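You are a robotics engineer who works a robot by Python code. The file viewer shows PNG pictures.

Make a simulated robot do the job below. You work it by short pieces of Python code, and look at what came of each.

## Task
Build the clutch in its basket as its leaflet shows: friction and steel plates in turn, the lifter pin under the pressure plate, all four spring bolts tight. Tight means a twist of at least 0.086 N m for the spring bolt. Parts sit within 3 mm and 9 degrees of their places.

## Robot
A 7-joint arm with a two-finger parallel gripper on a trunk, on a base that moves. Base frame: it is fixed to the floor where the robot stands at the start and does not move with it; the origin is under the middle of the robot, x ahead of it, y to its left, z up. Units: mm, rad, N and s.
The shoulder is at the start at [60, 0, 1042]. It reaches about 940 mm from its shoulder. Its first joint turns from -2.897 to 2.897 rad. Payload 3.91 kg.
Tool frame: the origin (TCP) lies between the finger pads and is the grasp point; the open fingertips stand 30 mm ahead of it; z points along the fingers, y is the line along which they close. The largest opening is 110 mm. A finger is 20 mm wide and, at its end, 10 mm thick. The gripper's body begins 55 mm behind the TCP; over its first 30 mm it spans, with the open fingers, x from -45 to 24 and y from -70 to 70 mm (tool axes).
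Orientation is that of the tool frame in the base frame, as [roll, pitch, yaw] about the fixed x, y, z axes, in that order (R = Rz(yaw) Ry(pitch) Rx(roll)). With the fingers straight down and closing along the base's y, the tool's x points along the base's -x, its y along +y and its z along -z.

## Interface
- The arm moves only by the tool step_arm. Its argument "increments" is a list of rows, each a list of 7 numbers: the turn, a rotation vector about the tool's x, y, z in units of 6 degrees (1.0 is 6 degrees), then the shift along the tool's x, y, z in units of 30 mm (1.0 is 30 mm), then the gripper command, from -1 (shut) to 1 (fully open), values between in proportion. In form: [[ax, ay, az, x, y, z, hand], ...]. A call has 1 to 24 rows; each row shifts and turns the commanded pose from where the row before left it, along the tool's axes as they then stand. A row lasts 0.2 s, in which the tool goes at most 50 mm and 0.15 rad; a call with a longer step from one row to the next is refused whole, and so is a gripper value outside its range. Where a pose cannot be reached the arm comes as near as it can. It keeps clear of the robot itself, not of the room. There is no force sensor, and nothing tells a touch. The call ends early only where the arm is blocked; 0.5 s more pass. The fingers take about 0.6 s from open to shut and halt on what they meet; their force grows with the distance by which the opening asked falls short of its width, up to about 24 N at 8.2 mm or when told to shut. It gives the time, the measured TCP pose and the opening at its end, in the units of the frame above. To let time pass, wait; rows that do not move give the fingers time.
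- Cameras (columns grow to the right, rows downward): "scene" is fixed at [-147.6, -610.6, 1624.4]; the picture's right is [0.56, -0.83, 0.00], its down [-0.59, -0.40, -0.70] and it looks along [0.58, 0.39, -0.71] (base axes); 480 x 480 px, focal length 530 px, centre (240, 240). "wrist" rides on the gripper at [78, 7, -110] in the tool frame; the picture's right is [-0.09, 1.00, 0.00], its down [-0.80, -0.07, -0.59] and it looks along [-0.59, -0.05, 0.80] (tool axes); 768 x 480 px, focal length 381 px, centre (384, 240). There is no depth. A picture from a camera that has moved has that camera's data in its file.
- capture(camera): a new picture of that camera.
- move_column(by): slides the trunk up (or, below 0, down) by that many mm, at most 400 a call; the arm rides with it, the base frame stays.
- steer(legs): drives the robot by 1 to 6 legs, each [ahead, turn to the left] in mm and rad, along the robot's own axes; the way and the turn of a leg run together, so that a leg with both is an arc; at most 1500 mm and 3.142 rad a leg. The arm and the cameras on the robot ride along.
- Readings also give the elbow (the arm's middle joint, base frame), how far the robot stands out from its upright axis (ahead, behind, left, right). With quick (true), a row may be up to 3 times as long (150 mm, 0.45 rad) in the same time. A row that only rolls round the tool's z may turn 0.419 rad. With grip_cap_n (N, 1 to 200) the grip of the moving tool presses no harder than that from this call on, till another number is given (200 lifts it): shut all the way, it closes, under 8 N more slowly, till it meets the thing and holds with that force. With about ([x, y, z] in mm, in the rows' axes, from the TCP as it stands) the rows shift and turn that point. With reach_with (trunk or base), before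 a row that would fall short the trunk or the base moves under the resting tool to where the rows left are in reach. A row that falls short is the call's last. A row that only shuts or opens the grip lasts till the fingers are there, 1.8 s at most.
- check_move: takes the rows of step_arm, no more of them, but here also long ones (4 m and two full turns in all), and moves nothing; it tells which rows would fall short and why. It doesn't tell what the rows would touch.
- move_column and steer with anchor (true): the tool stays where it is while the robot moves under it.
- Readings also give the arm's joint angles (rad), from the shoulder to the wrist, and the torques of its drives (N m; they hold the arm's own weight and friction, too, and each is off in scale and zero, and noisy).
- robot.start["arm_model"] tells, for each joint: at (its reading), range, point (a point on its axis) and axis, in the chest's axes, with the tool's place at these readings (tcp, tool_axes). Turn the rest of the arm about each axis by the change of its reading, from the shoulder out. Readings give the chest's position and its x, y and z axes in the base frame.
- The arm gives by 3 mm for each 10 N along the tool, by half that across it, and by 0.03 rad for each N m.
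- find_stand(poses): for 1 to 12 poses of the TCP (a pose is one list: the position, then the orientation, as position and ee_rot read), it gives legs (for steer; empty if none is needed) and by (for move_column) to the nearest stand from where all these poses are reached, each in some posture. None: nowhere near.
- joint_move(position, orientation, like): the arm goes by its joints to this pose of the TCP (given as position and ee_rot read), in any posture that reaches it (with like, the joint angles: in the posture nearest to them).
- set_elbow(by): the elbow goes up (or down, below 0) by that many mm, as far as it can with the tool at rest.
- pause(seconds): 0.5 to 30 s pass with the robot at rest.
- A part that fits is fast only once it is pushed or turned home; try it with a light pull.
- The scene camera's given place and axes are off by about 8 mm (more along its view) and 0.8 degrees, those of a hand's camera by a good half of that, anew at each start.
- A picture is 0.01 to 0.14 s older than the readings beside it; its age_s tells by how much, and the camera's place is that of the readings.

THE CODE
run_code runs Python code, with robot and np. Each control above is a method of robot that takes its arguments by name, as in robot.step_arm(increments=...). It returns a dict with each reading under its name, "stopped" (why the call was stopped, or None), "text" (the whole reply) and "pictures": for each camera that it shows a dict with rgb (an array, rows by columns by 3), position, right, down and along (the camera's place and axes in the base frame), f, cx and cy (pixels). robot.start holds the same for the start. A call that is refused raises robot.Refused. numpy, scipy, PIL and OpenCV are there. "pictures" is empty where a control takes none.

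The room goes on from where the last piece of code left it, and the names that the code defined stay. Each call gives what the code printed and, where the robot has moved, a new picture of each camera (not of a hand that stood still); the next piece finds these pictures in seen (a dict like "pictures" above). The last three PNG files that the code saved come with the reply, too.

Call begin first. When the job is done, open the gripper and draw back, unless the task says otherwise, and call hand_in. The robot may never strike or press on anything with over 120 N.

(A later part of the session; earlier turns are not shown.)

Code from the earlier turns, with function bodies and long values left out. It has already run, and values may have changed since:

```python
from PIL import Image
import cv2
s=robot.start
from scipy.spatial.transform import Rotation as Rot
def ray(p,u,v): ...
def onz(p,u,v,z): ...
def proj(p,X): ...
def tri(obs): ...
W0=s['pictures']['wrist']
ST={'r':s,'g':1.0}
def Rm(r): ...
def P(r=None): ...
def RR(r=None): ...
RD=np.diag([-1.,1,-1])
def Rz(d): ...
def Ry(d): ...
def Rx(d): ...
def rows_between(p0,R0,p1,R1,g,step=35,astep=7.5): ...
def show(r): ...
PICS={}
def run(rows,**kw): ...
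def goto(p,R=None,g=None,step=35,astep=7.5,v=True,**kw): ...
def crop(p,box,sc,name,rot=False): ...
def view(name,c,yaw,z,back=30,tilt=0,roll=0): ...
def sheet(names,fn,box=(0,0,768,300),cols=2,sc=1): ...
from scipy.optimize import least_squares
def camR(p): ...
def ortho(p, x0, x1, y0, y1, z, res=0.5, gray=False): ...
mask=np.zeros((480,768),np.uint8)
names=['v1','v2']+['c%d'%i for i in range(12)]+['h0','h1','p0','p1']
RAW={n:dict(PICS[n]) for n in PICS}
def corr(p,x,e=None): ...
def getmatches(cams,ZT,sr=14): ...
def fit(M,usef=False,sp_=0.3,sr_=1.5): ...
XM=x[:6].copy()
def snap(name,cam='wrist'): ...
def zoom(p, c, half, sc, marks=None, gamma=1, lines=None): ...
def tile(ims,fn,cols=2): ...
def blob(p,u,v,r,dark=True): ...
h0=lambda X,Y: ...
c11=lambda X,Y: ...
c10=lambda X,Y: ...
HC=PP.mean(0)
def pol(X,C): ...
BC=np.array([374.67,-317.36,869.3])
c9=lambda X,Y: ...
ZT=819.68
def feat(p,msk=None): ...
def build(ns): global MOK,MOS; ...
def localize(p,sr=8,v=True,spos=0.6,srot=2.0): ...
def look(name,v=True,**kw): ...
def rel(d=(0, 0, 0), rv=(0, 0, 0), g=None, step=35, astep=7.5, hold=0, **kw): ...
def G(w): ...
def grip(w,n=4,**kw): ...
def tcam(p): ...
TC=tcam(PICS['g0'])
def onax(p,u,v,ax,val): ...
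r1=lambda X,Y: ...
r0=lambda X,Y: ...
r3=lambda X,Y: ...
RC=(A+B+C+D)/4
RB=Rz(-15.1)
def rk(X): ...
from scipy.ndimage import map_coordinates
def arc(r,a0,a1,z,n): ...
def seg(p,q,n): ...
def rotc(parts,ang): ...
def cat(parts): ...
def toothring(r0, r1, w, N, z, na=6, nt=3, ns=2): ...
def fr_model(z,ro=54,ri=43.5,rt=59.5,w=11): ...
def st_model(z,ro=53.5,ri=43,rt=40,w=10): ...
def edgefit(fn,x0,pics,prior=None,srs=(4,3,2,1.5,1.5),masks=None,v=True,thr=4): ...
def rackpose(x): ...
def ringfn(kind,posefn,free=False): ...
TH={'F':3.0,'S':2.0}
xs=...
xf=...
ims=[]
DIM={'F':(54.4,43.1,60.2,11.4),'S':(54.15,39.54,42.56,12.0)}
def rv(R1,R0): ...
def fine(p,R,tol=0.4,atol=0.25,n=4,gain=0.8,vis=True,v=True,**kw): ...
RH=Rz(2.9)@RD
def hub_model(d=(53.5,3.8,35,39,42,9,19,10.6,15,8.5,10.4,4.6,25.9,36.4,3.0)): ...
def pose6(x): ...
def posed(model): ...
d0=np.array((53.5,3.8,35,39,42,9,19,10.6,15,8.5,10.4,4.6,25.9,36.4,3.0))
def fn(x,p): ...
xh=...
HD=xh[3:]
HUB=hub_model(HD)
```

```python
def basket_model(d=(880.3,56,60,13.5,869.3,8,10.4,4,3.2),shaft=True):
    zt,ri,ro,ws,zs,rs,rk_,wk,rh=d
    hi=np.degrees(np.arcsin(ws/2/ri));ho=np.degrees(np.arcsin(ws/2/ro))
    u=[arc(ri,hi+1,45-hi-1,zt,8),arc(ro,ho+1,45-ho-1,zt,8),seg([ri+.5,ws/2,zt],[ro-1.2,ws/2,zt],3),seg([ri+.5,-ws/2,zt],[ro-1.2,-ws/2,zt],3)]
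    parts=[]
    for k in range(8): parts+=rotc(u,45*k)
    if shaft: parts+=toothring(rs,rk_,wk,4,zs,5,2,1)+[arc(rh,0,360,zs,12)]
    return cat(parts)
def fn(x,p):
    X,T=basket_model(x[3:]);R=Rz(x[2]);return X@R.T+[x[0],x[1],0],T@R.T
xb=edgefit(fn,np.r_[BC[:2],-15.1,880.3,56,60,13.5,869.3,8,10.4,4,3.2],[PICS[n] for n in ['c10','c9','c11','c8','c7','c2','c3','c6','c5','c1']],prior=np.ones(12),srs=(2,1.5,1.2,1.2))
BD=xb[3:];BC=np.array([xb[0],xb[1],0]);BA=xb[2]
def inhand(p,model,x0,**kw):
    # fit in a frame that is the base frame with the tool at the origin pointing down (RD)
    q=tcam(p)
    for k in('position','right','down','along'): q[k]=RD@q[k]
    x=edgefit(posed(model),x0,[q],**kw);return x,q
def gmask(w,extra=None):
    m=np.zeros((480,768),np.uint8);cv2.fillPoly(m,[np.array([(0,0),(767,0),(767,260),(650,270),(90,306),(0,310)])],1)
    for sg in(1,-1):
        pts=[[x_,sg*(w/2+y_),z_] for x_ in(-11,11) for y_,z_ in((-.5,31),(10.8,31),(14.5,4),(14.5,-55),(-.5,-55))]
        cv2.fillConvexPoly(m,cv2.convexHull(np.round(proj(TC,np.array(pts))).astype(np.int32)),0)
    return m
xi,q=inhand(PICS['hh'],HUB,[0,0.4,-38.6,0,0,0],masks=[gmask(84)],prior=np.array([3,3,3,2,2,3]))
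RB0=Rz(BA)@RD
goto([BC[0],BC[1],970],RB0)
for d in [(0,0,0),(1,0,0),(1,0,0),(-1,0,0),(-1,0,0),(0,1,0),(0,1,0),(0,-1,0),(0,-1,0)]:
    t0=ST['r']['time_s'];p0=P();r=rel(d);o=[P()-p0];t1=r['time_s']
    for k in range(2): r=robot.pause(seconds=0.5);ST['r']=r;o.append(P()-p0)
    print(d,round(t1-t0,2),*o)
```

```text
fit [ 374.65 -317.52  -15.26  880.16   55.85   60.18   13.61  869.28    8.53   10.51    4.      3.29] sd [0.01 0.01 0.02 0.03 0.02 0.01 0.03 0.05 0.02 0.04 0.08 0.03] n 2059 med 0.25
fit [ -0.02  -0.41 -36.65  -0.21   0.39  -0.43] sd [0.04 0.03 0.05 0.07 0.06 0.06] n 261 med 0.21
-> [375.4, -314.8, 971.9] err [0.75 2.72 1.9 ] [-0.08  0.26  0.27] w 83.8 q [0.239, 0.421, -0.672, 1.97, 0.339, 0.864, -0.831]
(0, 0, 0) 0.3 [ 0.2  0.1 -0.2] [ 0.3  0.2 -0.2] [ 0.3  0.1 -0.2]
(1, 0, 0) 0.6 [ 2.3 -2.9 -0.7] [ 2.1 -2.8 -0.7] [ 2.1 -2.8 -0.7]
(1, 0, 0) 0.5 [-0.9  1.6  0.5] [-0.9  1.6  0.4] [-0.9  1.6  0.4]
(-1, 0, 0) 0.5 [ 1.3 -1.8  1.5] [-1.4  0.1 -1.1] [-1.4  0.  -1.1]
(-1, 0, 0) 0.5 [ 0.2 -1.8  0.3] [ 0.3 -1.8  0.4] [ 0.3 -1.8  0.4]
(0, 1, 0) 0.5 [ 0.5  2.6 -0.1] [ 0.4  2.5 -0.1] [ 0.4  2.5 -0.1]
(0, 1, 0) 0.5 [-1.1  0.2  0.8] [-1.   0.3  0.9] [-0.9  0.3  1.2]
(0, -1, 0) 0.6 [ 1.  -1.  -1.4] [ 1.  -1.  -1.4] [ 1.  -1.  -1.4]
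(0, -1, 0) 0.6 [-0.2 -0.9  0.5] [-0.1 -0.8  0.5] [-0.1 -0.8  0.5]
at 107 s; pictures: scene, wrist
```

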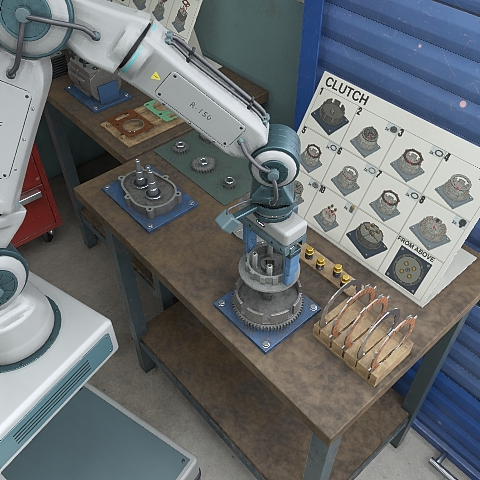

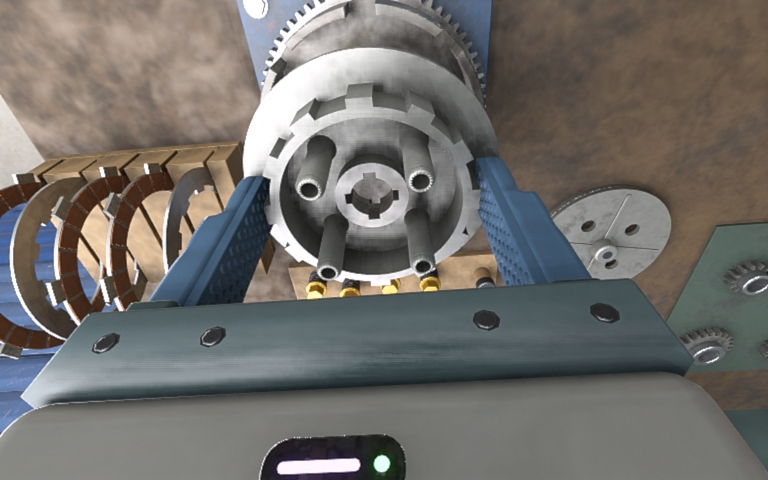

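```python
CMD={'p':P(),'R':RR()}
def mv(p=None,R=None,g=None,step=35,astep=7.5,hold=0,d=None,**kw):
    if g is not None: ST['g']=g
    p=CMD['p'].copy() if p is None else np.array(p,float)
    if d is not None: p=p+np.array(d,float)
    R=CMD['R'] if R is None else R
    rows=rows_between(CMD['p'],CMD['R'],p,R,ST['g'],step,astep)+[[0,0,0,0,0,0,ST['g']]]*hold
    r=run(rows,**kw)
    if r['stopped']: CMD['p'],CMD['R']=P(),RR()
    else: CMD['p'],CMD['R']=p,R
    return r
def sync(n=5,amp=1.5,vis=True,v=True,axis=(0,0,1),**kw):
    p0=CMD['p'].copy();E=[];A=[]
    for i in range(n):
        mv(p0+np.array(axis)*(amp*((n-1-i)%2)),hold=1)
        if vis: q=look('t',v=False,**kw);tp,tR=q['tp'],q['tR']
        else: tp,tR=P(),RR()
        E.append(tp-CMD['p']);A.append(rv(tR,CMD['R']))
    E=np.array(E);A=np.array(A)
    CMD['p']=CMD['p']+E.mean(0);CMD['R']=Rot.from_rotvec(A.mean(0),degrees=True).as_matrix()@CMD['R']
    if v: print('sync',E.mean(0),'sd',E.std(0),A.mean(0),'sd',A.std(0))
    return E,A
mask0=mask.copy()
def setmask(w,held=None):
    global mask
    m=gmask(w)
    if held is not None:
        cv2.fillConvexPoly(m,cv2.convexHull(np.round(proj(TC,np.array(held))).astype(np.int32)),0)
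    mask=m
setmask(84,np.vstack([arc(56,0,360,37,24)[0],arc(45,0,360,10,24)[0]]))
E,A=sync(8);print(np.c_[E,A])
mv([BC[0],BC[1],930],RB0)
E,A=sync(8,amp=5);print(np.c_[E,A])
```

```text
sync [-0.52 -0.49 -0.03] sd [0.25 0.73 1.06] [-0.02  0.07  0.04] sd [0.04 0.04 0.05]
[[-0.6  -0.63  0.36 -0.07  0.1   0.08]
 [-0.06 -0.99  0.6  -0.04  0.13  0.05]
 [-0.41 -0.93 -0.13 -0.02  0.05  0.01]
 [-0.89 -0.3   1.42 -0.07  0.08  0.03]
 [-0.42  0.18 -1.65  0.04  0.01 -0.03]
 [-0.36 -0.64 -1.14 -0.02  0.08  0.11]
 [-0.57  0.97 -0.94  0.04  0.09 -0.03]
 [-0.84 -1.59  1.25 -0.04  0.01  0.1 ]]
sync [0.7  0.56 0.51] sd [0.75 0.74 0.81] [-0.06  0.19 -0.22] sd [0.03 0.06 0.05]
[[ 0.26  1.85 -1.05 -0.09  0.19 -0.19]
 [ 0.05  1.1   0.65  0.01  0.29 -0.28]
 [ 0.47  0.28  0.65 -0.07  0.14 -0.2 ]
 [ 0.84  0.27  1.67 -0.08  0.16 -0.31]
 [ 1.08  0.57  1.13 -0.03  0.2  -0.15]
 [-0.4   0.52  0.74 -0.05  0.24 -0.2 ]
 [ 1.04 -0.9  -0.44 -0.07  0.19 -0.2 ]
 [ 2.24  0.83  0.73 -0.09  0.08 -0.22]]
at 117 s; pictures: scene, wrist
```

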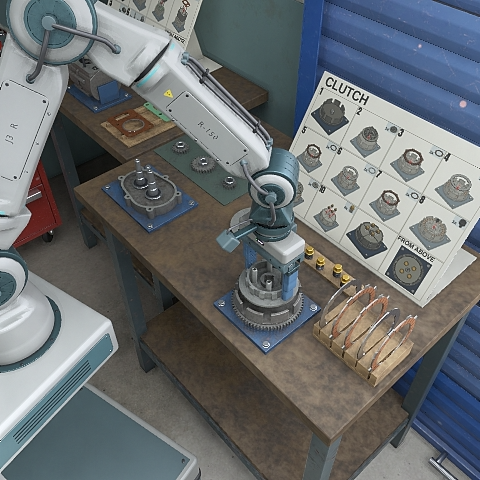

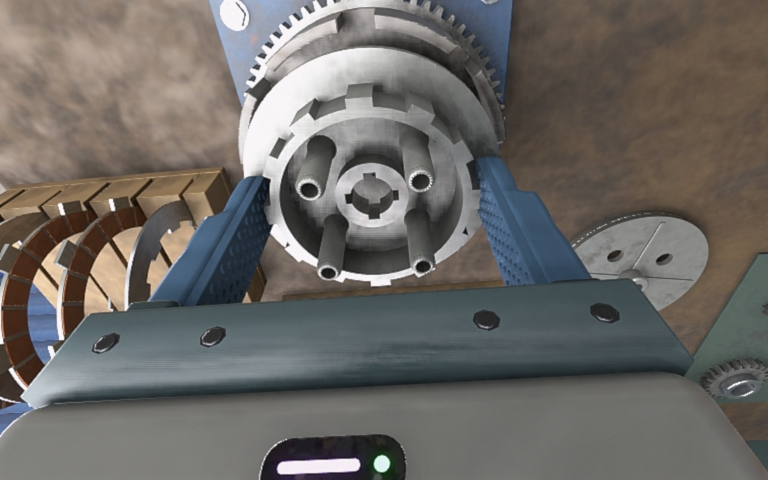

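```python
def held_pose(p,xi):
    c,R=pose6(xi);Rt=p['tR']@RD.T
    return p['tp']+Rt@c,Rt@R
def yawof(R): return np.degrees(np.arctan2(R[1,0]-R[0,1],R[0,0]+R[1,1]))
def tool_for(c,Rw,xi):
    ci,Ri=pose6(xi);Rt=Rw@Ri.T
    return np.array(c,float)-Rt@ci,Rt@RD
def rep(xi,tag='',name='t'):
    p=look(name,v=False);c,R=held_pose(p,xi)
    print(tag,'off',c[:2]-BC[:2],'z %.2f'%c[2],'yaw %.2f'%(yawof(R)-BA),'tilt',np.degrees(R[:2,2]),'cmd-z %.1f'%(CMD['p'][2]-p['tp'][2]),'read z',P()[2]);return c,R
xi,q=inhand(PICS['t'],HUB,xi,masks=[gmask(84)],prior=np.array([3,3,3,2,2,3]))
tp,tR=tool_for([BC[0],BC[1],873],Rz(BA),xi)
mv(tp,tR,step=10);rep(xi)
sync(4);rep(xi)
mv(tp,tR);rep(xi)
for i in range(8):
    tp,tR=tool_for([BC[0],BC[1],867.5 if i%2==0 else 867],Rz(BA),xi)
    mv(tp,tR,step=2,hold=1);c,R=rep(xi,i)
    if c[2]<868.2: break
    mv(d=(0,0,3))
```

```text
fit [ -1.31  -1.22 -36.97  -0.12   0.35  -0.3 ] sd [0.04 0.03 0.05 0.07 0.06 0.05] n 266 med 0.22
 off [-0.7  -1.59] z 875.34 yaw 0.01 tilt [-0.42  0.15] cmd-z -2.3 read z 909.3
sync [ 0.09 -0.68 -0.98] sd [0.76 0.59 0.76] [-0.06 -0.34  0.07] sd [0.02 0.07 0.05]
 off [ 0.6  -1.02] z 872.79 yaw 0.04 tilt [-0.29  0.08] cmd-z -0.8 read z 910.3
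 off [-0.14 -0.33] z 873.63 yaw -0.01 tilt [-0.36  0.06] cmd-z -0.6 read z 910.9
0 off [-2.07  0.63] z 869.97 yaw -0.05 tilt [-0.22  0.13] cmd-z -2.5 read z 906.0
1 off [-2.13 -1.35] z 868.59 yaw -0.01 tilt [-0.02 -0.22] cmd-z -1.6 read z 905.6
2 off [-0.68 -1.26] z 867.42 yaw -0.02 tilt [-0.05 -0.08] cmd-z 0.1 read z 904.0
at 124 s; pictures: scene, wrist
```

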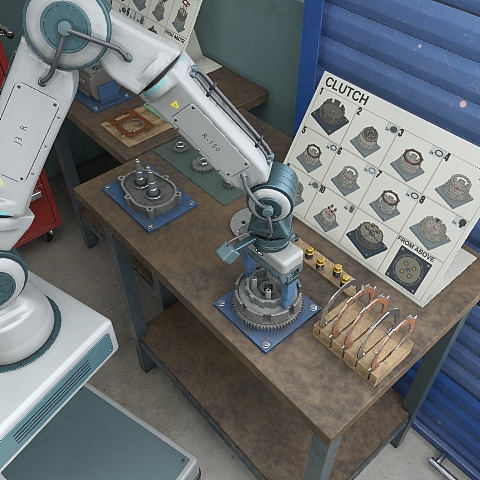

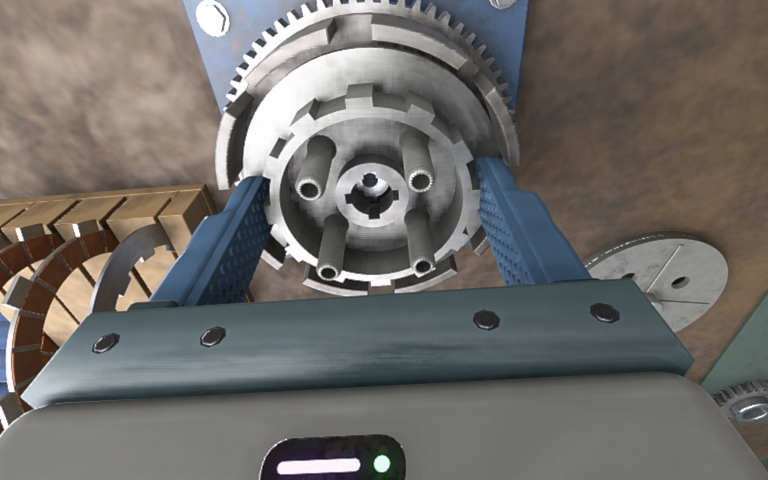

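```python
r=robot.capture(camera='wrist');print(r.keys(),r['text'])
ps=[];Rs=[]
for n,p in RAW.items():
    q=tcam(p);ps.append(q['position']);Rs.append(camR(q))
ps=np.array(ps);print(len(ps),ps.mean(0),ps.std(0))
Rn=Rot.from_matrix(np.array(Rs)).mean().as_matrix();print(Rn.T.round(4).tolist(),np.std([rv(R,Rn) for R in Rs],0))
```

```text
dict_keys(['stopped', 'text', 'taken', 'pictures']) taken
31 [  78.45    6.73 -110.24] [1.03 0.8  0.73]
[[-0.0879, 0.9961, 0.0003], [-0.8013, -0.0705, -0.5941], [-0.5918, -0.0524, 0.8044]] [0.08 0.08 0.1 ]
at 124 s; pictures: none, as the robot has not moved
```

```python
for i in range(3):
    r=robot.pause(seconds=0.5);ST['r']=r;p=snap('t');q=tcam(RAW['t']);print(P(),RAW['t']['position'],q['position'],rv(camR(q),Rn))
q=tcam(dict(W0,tp=P(s),tR=RR(s)));print(q['position'],rv(camR(q),Rn))
```

```text
[ 375.7 -316.7  904. ] [ 300.8 -288.6 1015.7] [  78.71    8.45 -112.3 ] [ 0.05  0.06 -0.03]
[ 375.5 -316.9  903.6] [ 300.7 -288.8 1015.2] [  78.84    8.47 -112.04] [ 0.08 -0.02 -0.02]
[ 375.5 -316.9  903.6] [ 300.7 -288.8 1015.2] [  78.84    8.47 -112.04] [ 0.09 -0.02 -0.02]
[  79.3     8.09 -110.3 ] [-0.04 -0.14 -0.13]
at 126 s; pictures: scene, wrist
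```

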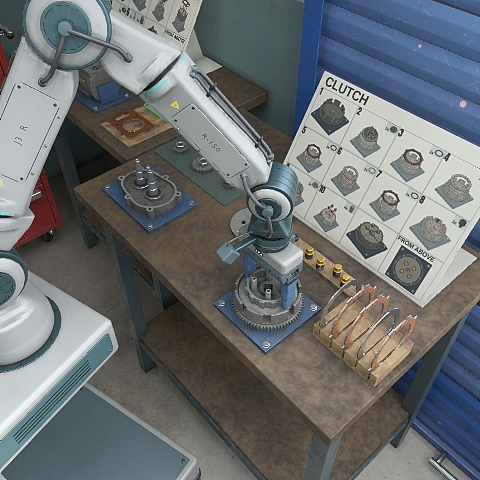

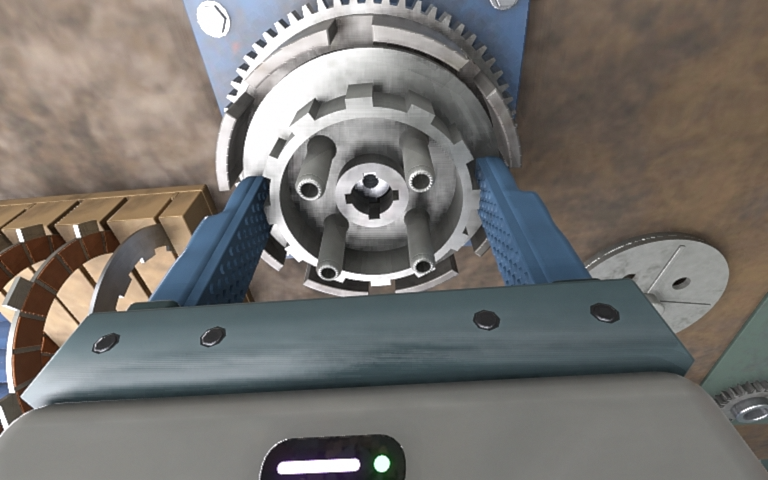

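```python
TC0=dict(position=np.array([78.4,6.8,-110.25]),right=Rn[:,0],down=Rn[:,1],along=Rn[:,2],f=381.4,cx=384.,cy=240.)
TC=corr(TC0,XM);print(TC['position'])
def settool(p):
    p['tR']=camR(p)@camR(TC).T;p['tp']=p['position']-p['tR']@TC['position'];return p
def snap(name,cam='wrist'):
    r=robot.capture(camera=cam); p=dict(r['pictures'][cam])
    if cam=='wrist':
        U_,_,Vt=np.linalg.svd(camR(p));p['right'],p['down'],p['along']=(U_@Vt).T
        RAW[name]=p; p=settool(corr(p,XM))
    PICS[name]=p; return p
def tcam(p): return dict(TC,rgb=p['rgb'])
print('pad corner',onax(TC,510,155.5,1,55),onax(TC,505,198,1,55),onax(TC,233.5,178.5,1,-55),onax(TC,247,217,1,-55))
for n in('hh','t'): xi,q=inhand(PICS[n],HUB,[0,0,-37.5,0,0,0],masks=[gmask(84)],prior=np.array([3,3,3,2,2,3]))
rep(xi);print(CMD['p'],PICS['t']['tp'])
```

```text
[  76.96   11.27 -109.62]
pad corner [10.36 55.   28.94] [-8.86 55.   29.05] [ 10.72 -55.    28.32] [ -7.57 -55.    27.9 ]
fit [  0.73  -0.25 -37.55  -0.21   0.42  -0.36] sd [0.04 0.03 0.05 0.07 0.06 0.05] n 260 med 0.21
fit [  0.69  -0.21 -37.49  -0.17   0.41  -0.32] sd [0.04 0.03 0.05 0.06 0.06 0.05] n 264 med 0.22
 off [1.2  0.65] z 868.36 yaw -0.02 tilt [0.03 0.03] cmd-z -1.4 read z 903.6
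[ 375.99 -316.7   904.48] [ 374.97 -316.52  905.84]
at 126 s; pictures: none, as the robot has not moved
```

```python
mv(d=(0,0,5),step=3);rep(xi)
E,A=sync(6);print(np.c_[E,A])
tp,tR=tool_for([BC[0],BC[1],872],Rz(BA),xi);mv(tp,tR,hold=1);rep(xi)
BM=basket_model(BD)
def chk_basket(p,model=None,**kw):
    return edgefit(posed(model or BM),[BC[0],BC[1],0,0,0,BA],[p],prior=np.array([2,2,2,.001,.001,1]),srs=(3,2,1.5),**kw)
chk_basket(PICS['t'])
tp,tR=tool_for([BC[0],BC[1],866.5],Rz(BA),xi);mv(tp,tR,step=2,hold=1);rep(xi);chk_basket(PICS['t'])
```

```text
off [1.76 0.59] z 872.93 yaw 0.06 tilt [-0.05 -0.08] cmd-z -0.9 read z 909.5
sync [-0.59  0.28  1.2 ] sd [0.32 0.25 0.3 ] [ 0.07 -0.13  0.04] sd [0.06 0.08 0.02]
[[-0.19  0.07  0.82  0.1  -0.04  0.04]
 [-0.25 -0.02  1.57  0.12 -0.05  0.02]
 [-0.43  0.47  0.98  0.12 -0.09  0.05]
 [-0.86  0.12  1.37  0.01 -0.2   0.04]
 [-0.74  0.71  0.95  0.1  -0.14  0.06]
 [-1.05  0.34  1.53 -0.03 -0.24  0.01]]
 off [0.27 0.63] z 872.18 yaw -0.01 tilt [-0.07 -0.04] cmd-z -0.2 read z 907.9
fit [ 374.69 -317.78    0.06   -0.     -0.    -15.35] sd [0.04 0.05 0.1  0.   0.   0.05] n 71 med 0.24
 off [0.04 0.25] z 867.19 yaw -0.02 tilt [-0.09 -0.  ] cmd-z -0.7 read z 903.2
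fit [ 374.66 -317.66    0.04   -0.     -0.    -15.25] sd [0.04 0.04 0.08 0.   0.   0.04] n 83 med 0.22
at 132 s; pictures: scene, wrist
```

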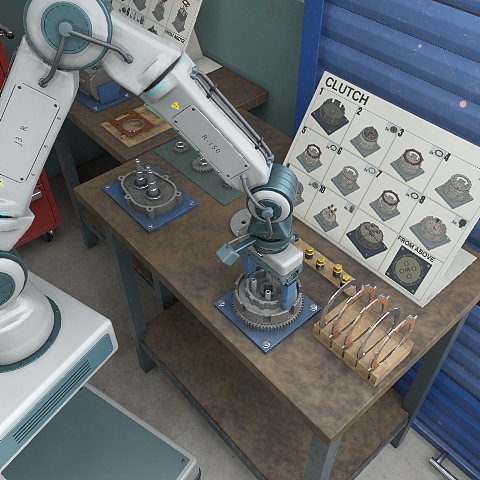

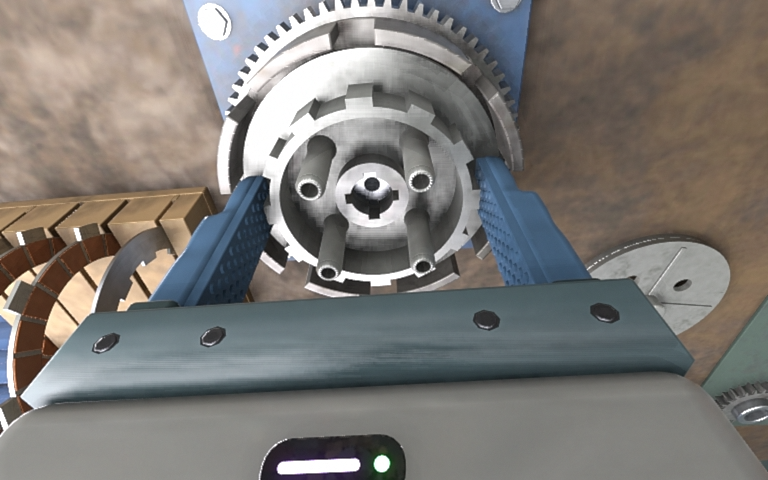

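```python
for z in (863,859,856,854,853):
    tp,tR=tool_for([BC[0],BC[1],z],Rz(BA),xi);mv(tp,tR,step=2,hold=1);c,R=rep(xi,z)
    if c[2]-z>2.5: break
xi2,q=inhand(PICS['t'],HUB,xi,masks=[gmask(84)],prior=np.array([3,3,3,2,2,3]))
print(held_pose(PICS['t'],xi2)[0])
```

```text
863 off [-0.24  0.51] z 864.01 yaw 0.01 tilt [-0.07 -0.02] cmd-z -1.0 read z 899.9
859 off [-0.05  0.52] z 860.17 yaw 0.05 tilt [-0.12  0.01] cmd-z -1.2 read z 896.4
856 off [-0.35  0.26] z 857.14 yaw 0.04 tilt [-0.15  0.01] cmd-z -1.1 read z 893.9
854 off [-0.5 -0.1] z 855.86 yaw 0.02 tilt [-0.02 -0.07] cmd-z -1.9 read z 893.6
853 off [-0.38 -0.11] z 855.85 yaw 0.02 tilt [-0.09 -0.06] cmd-z -2.8 read z 893.6
fit [  0.76  -0.22 -37.57  -0.15   0.48  -0.34] sd [0.04 0.03 0.06 0.07 0.06 0.05] n 262 med 0.23
[ 374.33 -317.66  855.76]
at 135 s; pictures: scene, wrist
```

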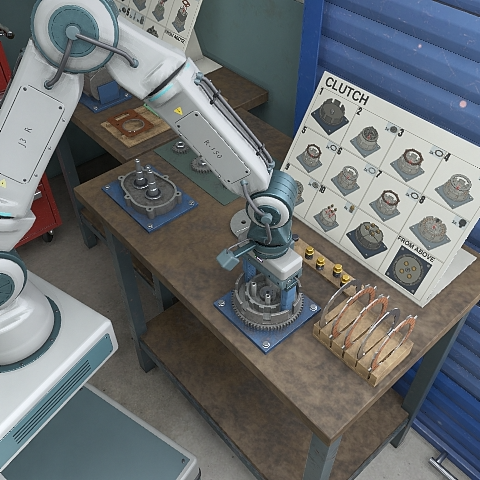

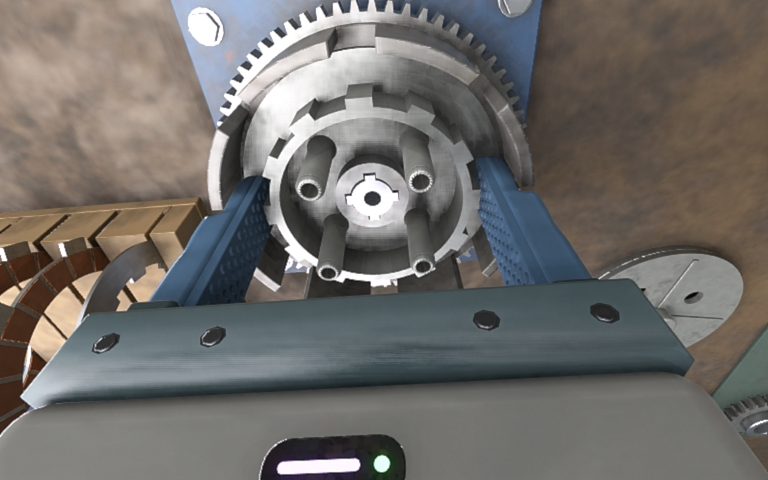

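```python
mv(d=(0,0,1.5));print(grip(88));mv(d=(0,0,30),step=8);mv(d=(-15,0,30));grip(110);setmask(110)
p=look('hub_in')
xh=edgefit(posed(HUB),[BC[0],BC[1],855.8,0,0,BA],[p],prior=np.array([2,2,2,2,2,3]))
# floor items
for nm,q in [('screwdriver',(38,165)),('screwdriver',(28,207)),('tray',(10,222)),('tray',(55,268)),('tray',(50,222)),('box',(35,285)),('base',(90,108)),('base',(248,108))]: print(nm,onz(PICS['c7'],*q,0))
for q in [(231,258)]: print(onz(corr(W0,XM),*q,ZT))
print('table edge',onz(PICS['c7'],255,5,ZT),onz(PICS['c7'],234,298,ZT),onz(PICS['c3'],52,175,ZT))
print('leg foot',onz(corr(W0,XM),324,108,0))
def eul(R): return list(Rot.from_matrix(R).as_euler('xyz'))
U=RB[:,0];V=RB[:,1];Z=np.array([0,0,1.])
def Rside(xdir):  # tool z along +V
    return np.stack([xdir,np.cross(V,xdir),V],1)
RS=Rside(Z)
def slot(k,z=886): return np.array([RC[0],RC[1],z])+V*(k-3)*27.85
poses=[list(slot(1)-V*60)+eul(RS),list(slot(5)-V*28)+eul(RS),list(slot(1)-V*28+Z*120)+eul(RS),[BC[0],BC[1],900]+eul(RB0),[BC[0],BC[1],1000]+eul(RB0)]
poses=[[float(a) for a in q] for q in poses]
print(robot.find_stand(poses=poses)['text'])
print(robot.start['arm_model'])
```

```text
87.5
loc n 134 dTCP [-1.26 -0.45  1.79] drot(mrad) [-0.37  1.05  0.41] med 0.1
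fit [ 374.52 -317.69  855.71    0.06   -0.13  -15.33] sd [0.06 0.03 0.1  0.07 0.07 0.06] n 292 med 0.22
screwdriver [-682.05 -319.77    0.  ]
screwdriver [-759.33 -444.47    0.  ]
tray [-835.25 -487.69    0.  ]
tray [-741.09 -651.14    0.  ]
tray [-705.12 -497.09    0.  ]
box [-829.9  -706.03    0.  ]
base [-471.33 -172.16    0.  ]
base [ -10.04 -208.91    0.  ]
[ 214.18 -528.24  819.68]
table edge [ 305.52 -191.13  819.68] [ 241.78 -432.93  819.68] [ 215.31 -528.11  819.68]
leg foot [ 266.19 -504.6     0.  ]
solution.py:74: UserWarning: Gimbal lock detected. Setting third angle to zero since it is not possible to uniquely determine all angles.
legs: [[0.0, 1.374], [-382.4, 0.0], [0.0, -1.374]]
by: 0.0
{'at': [0.54891, -0.45675, -0.9978, 2.10749, -0.39287, 1.31441, -1.39155], 'range': [[-2.86234, 2.86234], [-1.46608, 2.05949], [-2.56563, 2.56563], [0.03491, 2.56563], [-2.86234, 2.86234], [-2.00713, 2.00713], [-3.00197, 3.00197]], 'point': [[60.1, 0.0, -159.9], [60.1, 0.0, 0.1], [17.2, 26.2, 102.4], [-83.8, 50.7, 350.2], [-77.1, -67.2, 355.6], [-36.1, -293.7, 295.3], [-36.1, -293.8, 225.3]], 'axis': [[-0.0001, 0.0, -1.0], [0.5217, 0.8531, 0.0], [-0.3762, 0.23, 0.8975], [0.9263, 0.0691, 0.3705], [0.1724, -0.9519, -0.2534], [0.984, 0.1782, 0.0001], [0.0001, -0.0002, -1.0]], 'slides': [False, False, False, False, False, False, False], 'tcp': [-36.1, -293.8, 90.3], 'tool_axes': [[-1.0, 0.0002, -0.0001], [0.0002, 1.0, -0.0002], [0.0001, -0.0002, -1.0]]}
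at 140 s; pictures: scene, wrist
```

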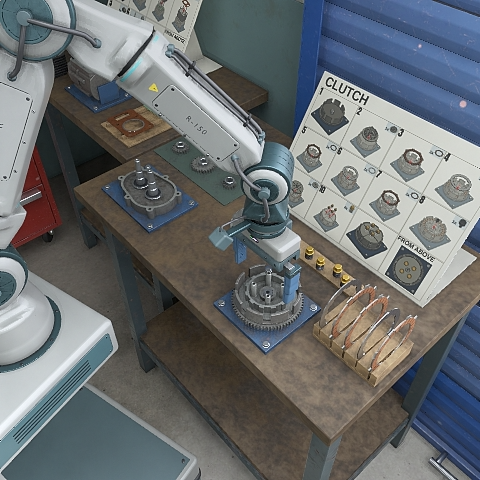

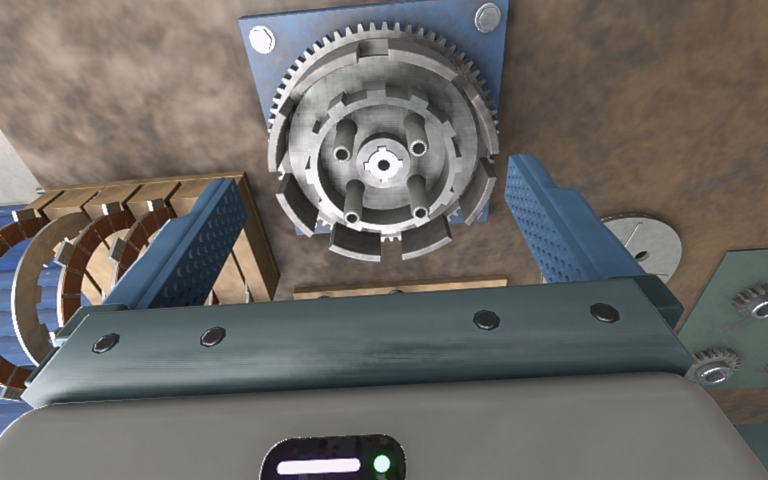

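```python
mv([350,-320,1080],RD)
mv([150,-450,1100],Rz(-90)@Ry(-10)@RD);snap('f0')
mv([150,-480,1120],Rz(-90)@Ry(-45)@RD);snap('f1')
mv([150,-480,1120],Rz(-130)@Ry(-25)@RD);snap('f2')
mv([200,-520,1120],Rz(-50)@Ry(-25)@RD);snap('f3')
tile([Image.fromarray(PICS[n]['rgb'][:320]).rotate(180) for n in('f0','f1','f2','f3')],'a.png')
AM=robot.start['arm_model']
def fk(q,base=(0,0,0),zc=1041.5,all=False):
    R=np.eye(3);t=np.zeros(3);pts=[];axs=[]
    for i in range(7):
        a=np.array(AM['axis'][i]);a=a/np.linalg.norm(a);p=np.array(AM['point'][i])
        pts.append(R@p+t);axs.append(R@a)
        Ri=Rot.from_rotvec(a*(q[i]-AM['at'][i])).as_matrix();t=t+R@(p-Ri@p);R=R@Ri
    Rb=Rz(base[2]);o=np.array([base[0],base[1],zc])
    out=Rb@(R@np.array(AM['tcp'])+t)+o,Rb@R@np.array(AM['tool_axes']).T
    return out+(np.array(pts)@Rb.T+o,) if all else out
print(fk(ST['r']['joint angles'])[0],P())
LIM=np.array(AM['range'])
def ik(p,R,q0,base,zc=1041.5):
    def res(q):
        a,b=fk(q,base,zc);return np.r_[a-p,rv(b,R)*5,(q-q0)*.3]
    o=least_squares(res,np.clip(q0,LIM[:,0]+.01,LIM[:,1]-.01),bounds=(LIM[:,0],LIM[:,1]));return o.x,np.abs(o.fun[:6]).max()
for vv in (0,-100,-200):
    b=np.r_[(RC+U*-530+V*vv)[:2],-15.1];print(vv,b)
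    for p,R,q0 in [(slot(1)-V*70,RS,[.5,.6,0,1.6,-1.3,1.6,0]),(slot(3)-V*28,RS,[.5,.6,0,1.6,-1.3,1.6,0]),(slot(3)-V*28,RS,[.5,.6,0,1.6,1.3,-1.6,0]),(np.r_[BC[:2],905],RB0,[0,.6,0,1.6,0,1,0])]:
        q,e=ik(p,R,np.array(q0,float),b);print('  ',q,round(e,1),fk(q,b,all=True)[2][3])
```

```text
[ 201.31 -519.61 1119.82] [ 201.3 -519.2 1119.9]
0 [-113.78 -359.28  -15.1 ]
   [0.97 1.24 0.56 1.46 0.67 1.59 0.71] 0.0 [  84.92 -717.14 1136.2 ]
   [0.9  1.19 0.61 1.67 0.76 1.38 0.63] 0.0 [ 108.   -701.64 1152.44]
   [ 0.36  1.88 -2.57  0.03  0.89 -2.01 -1.87] 156.0 [ 233.04 -609.08  954.3 ]
   [-0.37  0.44  0.03  2.07 -0.02  0.64  0.42] 0.0 [ 139.14 -352.88 1369.28]
-100 [-139.83 -455.82  -15.1 ]
   [0.9  1.19 0.61 1.67 0.76 1.37 0.63] 0.0 [  82.52 -797.86 1152.56]
   [0.84 1.22 0.73 1.8  0.82 1.14 0.59] 0.0 [ 107.34 -786.8  1144.74]
   [ 0.06  2.06 -2.57  0.44  1.11 -2.01 -1.66] 180.6 [ 243.62 -603.06  891.16]
   [-0.56  0.53  0.03  1.9  -0.02  0.71  0.61] 0.0 [ 132.4  -403.81 1350.44]
-200 [-165.88 -552.37  -15.1 ]
   [0.83 1.22 0.74 1.81 0.82 1.14 0.59] 0.0 [  81.87 -883.17 1144.21]
   [0.8  1.38 0.96 1.87 0.77 0.83 0.64] 0.0 [ 102.06 -882.88 1093.03]
   [-1.13  2.06 -1.48  1.94  0.6  -2.01 -1.42] 101.6 [ 136.51 -337.23  860.32]
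   [-0.73  0.65  0.02  1.66 -0.02  0.82  0.76] 0.0 [ 125.51 -450.61 1320.16]
at 150 s; pictures: scene, wrist, a.png
```

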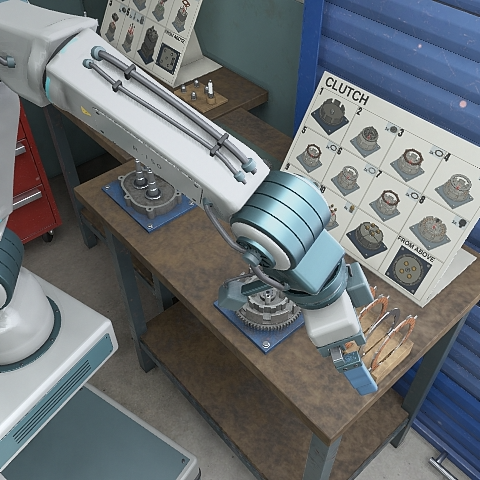

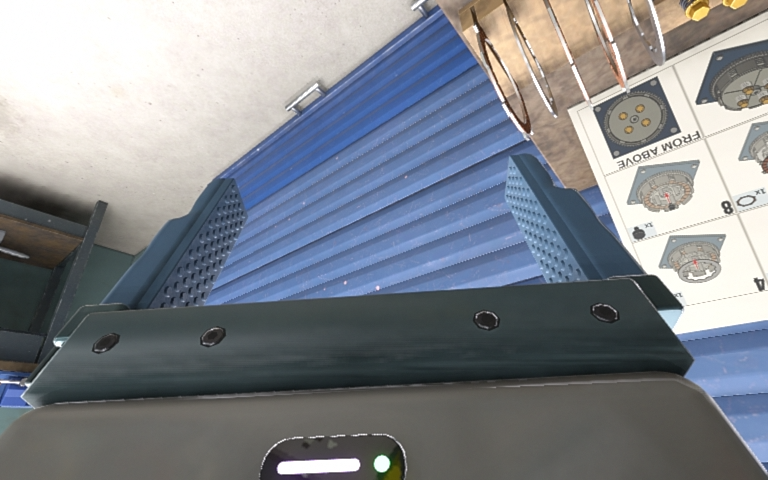

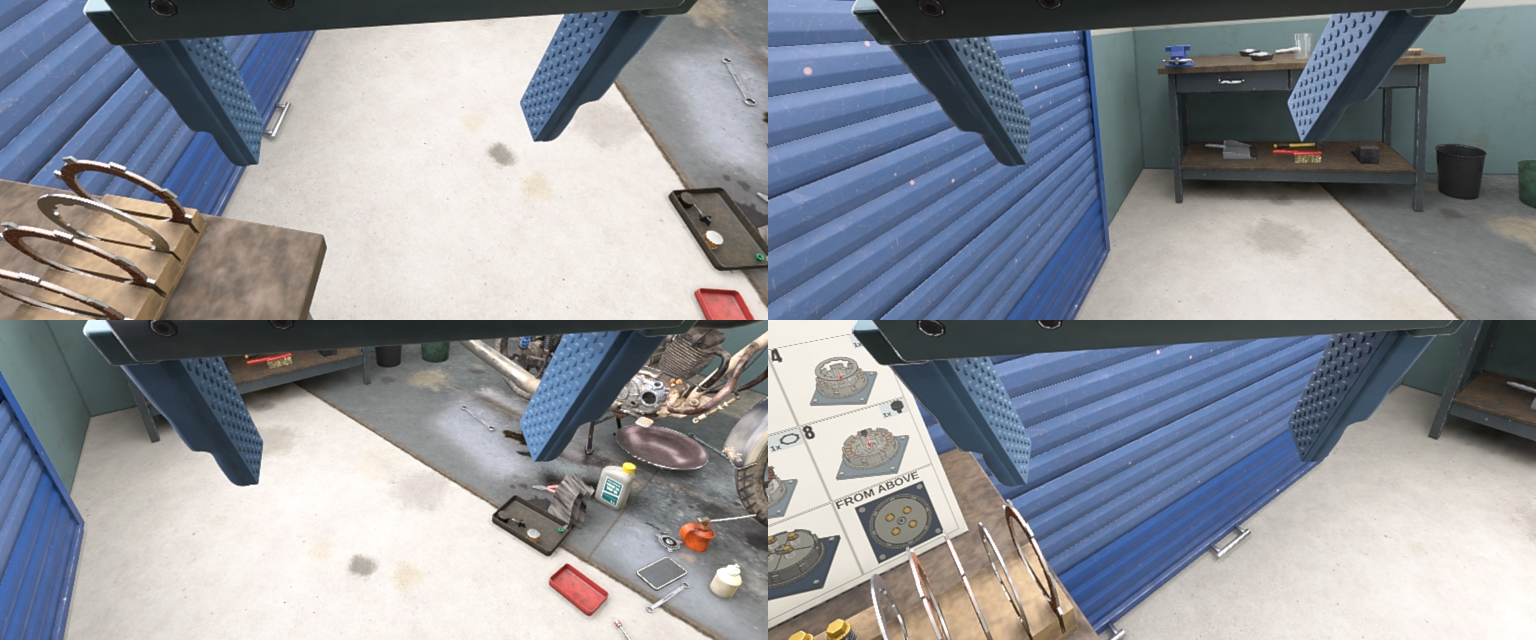

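```python
mv([200,-330,1160],RD)
print(ST['r']['stands out'],ST['r']['joint angles'])
r=robot.steer(legs=[[-70,0],[0,1.307]]);ST['r']=r;print(r['text'])
```

```text
[253.0, 250.0, 258.0, 399.0] [0.702, -0.08, -0.435, 1.918, -0.038, 1.297, -1.124]
time_s: 156.6
position: [300.2, 108.3, 1158.5]
ee_rot: [-3.139, -0.003, -1.836]
grip_width: 109.4
joint angles: [0.702, -0.077, -0.435, 1.918, -0.037, 1.295, -1.124]
joint torques: [-0.2, -7.57, 1.08, -8.08, 0.06, 0.15, 0.08]
elbow: [-43.5, 49.6, 1425.4]
trunk travel left (down, up): [-487.0, 123.0]
robot x, y, heading: [-67.3, -1.4, 1.304]
stands out: [259.0, 255.0, 258.0, 399.0]
chest position: [-69.4, 0.1, 1041.8]
chest axes: [[0.261, 0.9653, 0.0], [-0.9653, 0.261, 0.0], [0.0, 0.0, 1.0]]
at 157 s; pictures: scene, wrist
```

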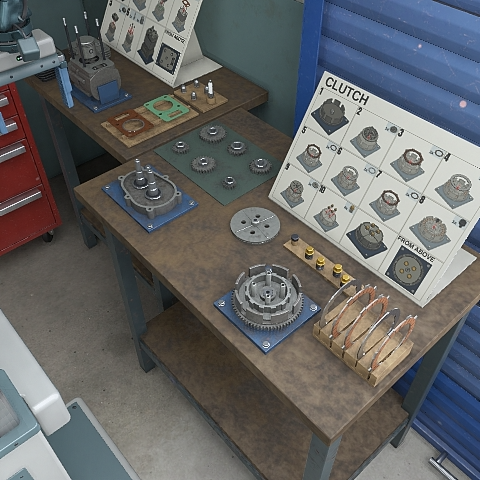

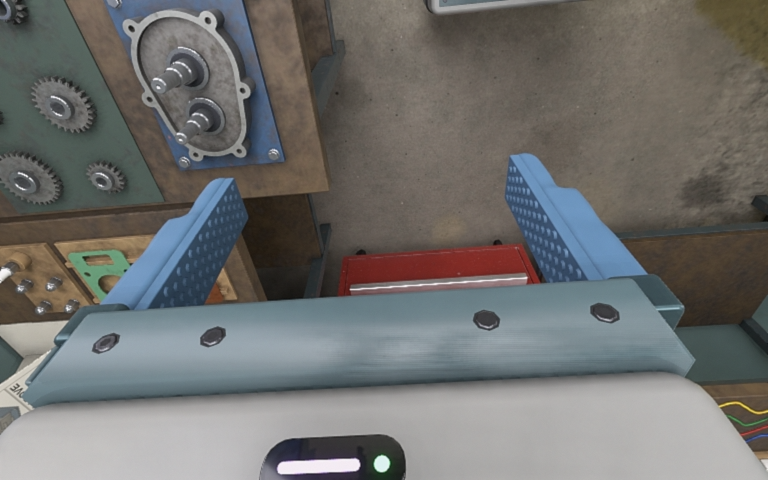

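```python
r=robot.steer(legs=[[-370,0],[0,-1.568],[45,0]]);ST['r']=r;print(r['text'])
CMD['p'],CMD['R']=P(),RR()
```

```text
time_s: 163.5
position: [-14.2, -737.0, 1159.2]
ee_rot: [3.141, -0.004, 2.88]
grip_width: 109.4
joint angles: [0.702, -0.077, -0.435, 1.918, -0.037, 1.295, -1.124]
joint torques: [-0.59, -7.08, 1.2, -7.92, -0.02, 0.11, 0.17]
elbow: [-75.1, -396.5, 1424.1]
trunk travel left (down, up): [-487.0, 123.0]
robot x, y, heading: [-126.5, -369.4, -0.266]
stands out: [259.0, 257.0, 258.0, 399.0]
chest position: [-122.6, -366.9, 1042.0]
chest axes: [[0.966, -0.2586, -0.0004], [0.2586, 0.966, 0.0], [0.0003, -0.0001, 1.0]]
at 163 s; pictures: scene, wrist
```

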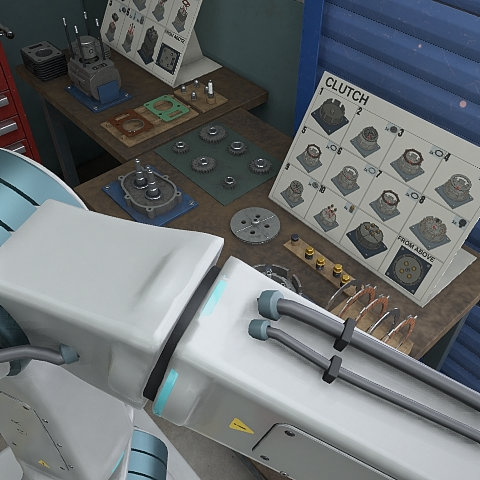

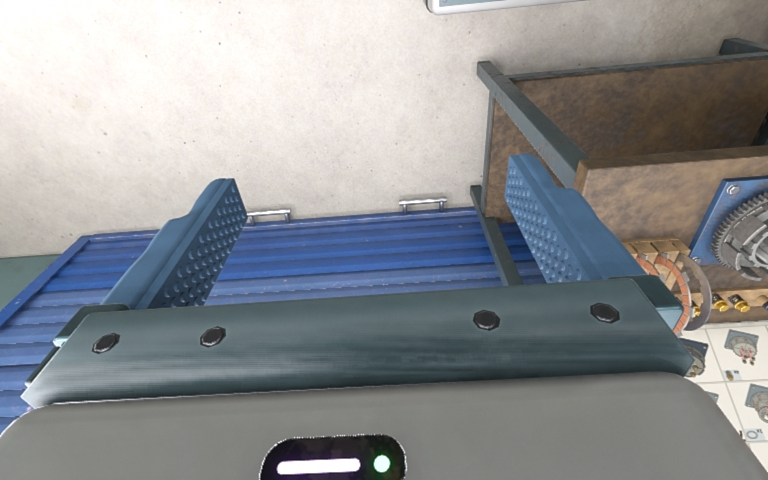

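```python
mv([200,-500,1130],RB0);mv([360,-320,1020],RB0)
look('n0');sync(3);chk_basket(PICS['t'])
SP=np.array([400,-137.,0])
RY=Rz(BA-90)@RD
mv([SP[0],SP[1],980],RY);look('n1');print(ST['r']['joint angles'])
grip(64);setmask(64)
mv([SP[0],SP[1],900]);look('n2')
build(names+['r0','r1','r2','r3','n0','n1','n2'])
mv([SP[0],SP[1],858],step=15);sync(3)
for z in (853,851,850,849,848,847,846):
    mv([SP[0],SP[1],z],step=2,hold=1);p=look('t',v=False);print(z,p['tp'],rv(p['tR'],RY),P())
mv([SP[0],SP[1],900])
```

```text
loc n 243 dTCP [ 0.9  -0.02 -0.84] drot(mrad) [ 0.38  3.45 -2.41] med 0.09
sync [-0.14 -1.07 -1.46] sd [0.09 0.14 0.06] [0.01 0.18 0.21] sd [0.   0.01 0.  ]
fit [ 374.76 -317.64   -0.23   -0.     -0.    -15.27] sd [0.05 0.04 0.12 0.   0.   0.04] n 223 med 0.22
loc n 81 dTCP [ 1.88 -0.35 -1.03] drot(mrad) [ 1.16  0.52 -0.83] med 0.14
[-0.578, 0.525, 0.236, 1.663, -0.152, 0.972, 2.452]
loc n 33 dTCP [-0.2   0.54  0.16] drot(mrad) [-0.13  2.03 -0.38] med 0.16
sync [ 2.07 -1.05  0.6 ] sd [0.44 0.54 0.29] [-0.16  0.14 -0.55] sd [0.04 0.04 0.03]
853 [ 399.48 -136.43  853.14] [-0.12  0.01 -0.46] [ 399.4 -134.3  853.2]
851 [ 399.77 -136.62  851.52] [-0.25  0.2  -0.52] [ 399.7 -136.   849.7]
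850 [ 400.13 -136.9   850.42] [-0.15  0.19 -0.49] [ 399.8 -136.   849.5]
849 [ 400.2  -136.91  850.48] [-0.08  0.17 -0.48] [ 399.8 -136.   849.5]
848 [ 400.11 -137.01  850.39] [-0.02  0.11 -0.48] [ 399.8 -136.1  849.5]
847 [ 400.11 -137.05  850.32] [-0.    0.13 -0.47] [ 399.8 -136.1  849.5]
846 [ 400.07 -136.98  850.36] [ 0.01  0.11 -0.51] [ 399.8 -136.1  849.5]
at 183 s; pictures: scene, wrist
```

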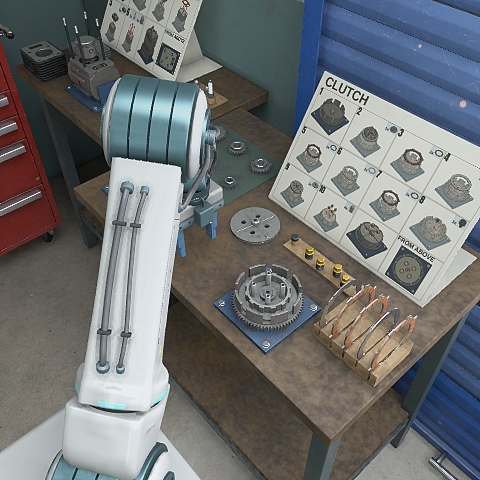

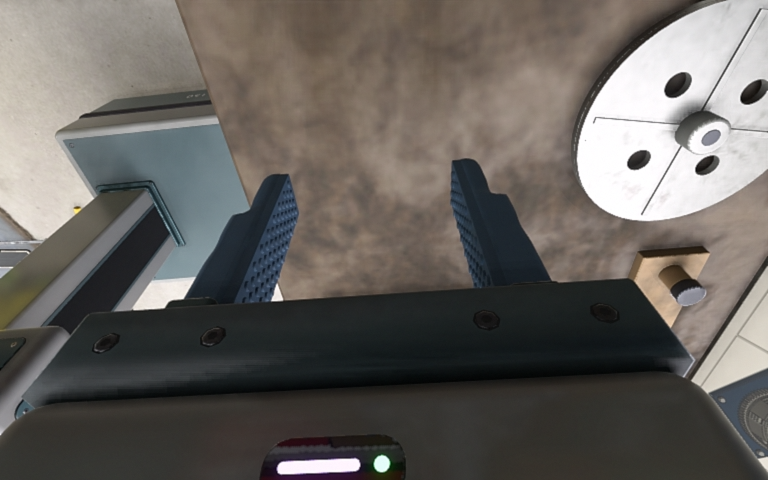

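```python
def chk(p,R,**kw):
    rows=rows_between(CMD['p'],CMD['R'],np.array(p,float),R,ST['g'],kw.get('step',35),kw.get('astep',7.5));return robot.check_move(increments=rows[:24])['text']
grip(44);setmask(44)
mv([SP[0],SP[1],1050])
pA=slot(1,1050)-V*110
mv(pA,RY);print(ST['r']['joint angles'])
print(chk(slot(1,1000)-V*130,RS))
mv(slot(1,1000)-V*130,RS);print(ST['r']['text'])
print(chk(slot(1,886)-V*130,RS))
```

```text
[0.286, 0.375, -0.037, 1.676, 0.016, 1.089, 1.248]
every row is in reach
time_s: 192.8
position: [350.3, -675.6, 998.9]
ee_rot: [1.744, -1.567, 2.708]
grip_width: 44.0
joint angles: [0.888, 1.019, 0.36, 1.37, 0.871, 1.862, 0.784]
joint torques: [-0.31, -23.42, 3.61, -5.08, 0.95, 0.84, 0.06]
elbow: [84.4, -687.0, 1210.7]
joints allow a turn about the tool's z of: [2.269, -4.887]
trunk travel left (down, up): [-487.0, 123.0]
robot x, y, heading: [-126.5, -369.4, -0.266]
stands out: [595.0, 257.0, 258.0, 425.0]
chest position: [-123.8, -367.1, 1042.1]
chest axes: [[0.9659, -0.2587, 0.0], [0.2587, 0.9659, -0.0003], [0.0001, 0.0003, 1.0]]
every row is in reach
at 193 s; pictures: scene, wrist
```

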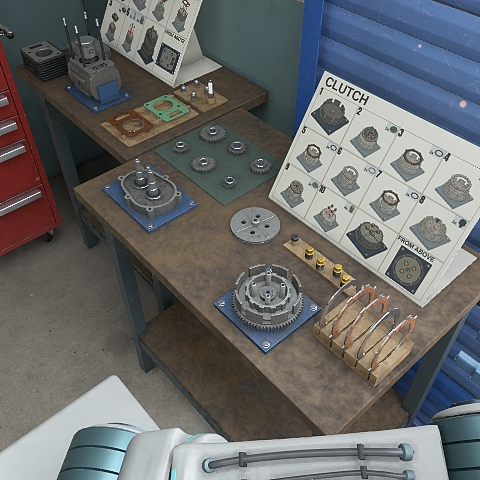

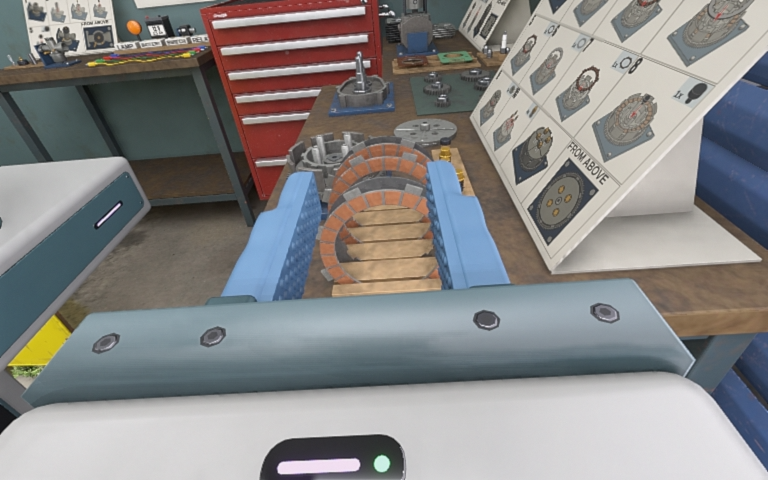

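```python
mv(slot(1,886)-V*130,RS,step=20);print(ST['r']['joint angles'])
mv(slot(1,886)-V*70,RS,step=15,hold=1)
p=snap('s1');print(p['tp']-CMD['p'],rv(p['tR'],RS),P()-CMD['p'])
def fitrack(kind,k,pics,v=True):
    x0=[0,(k-3)*27.85,886.2 if kind=='F' else 882,0,0,22.5 if kind=='F' else 0]
    return edgefit(ringfn(kind,rackpose),x0,pics,prior=np.array([3,3,3,2,2,4]),srs=(6,4,3,2,1.5,1.5),v=v)
xf=fitrack('F',1,[p])
X=ringfn('F',rackpose)(xf,p)[0];tile([zoom(p,proj(p,X).mean(0),(130,110),5,marks=X)],'a.png',1)
```

```text
[0.855, 1.239, 0.316, 1.276, 0.803, 1.808, 0.661]
[ 3.08 -1.28 -0.62] [-0.16 -0.22  0.05] [ 1.63 -0.4  -0.3 ]
fit [  1.8  -56.91 886.22   2.02  -1.23  22.29] sd [0.04 0.12 0.05 0.24 0.15 0.07] n 112 med 0.2
at 196 s; pictures: scene, wrist, a.png
```

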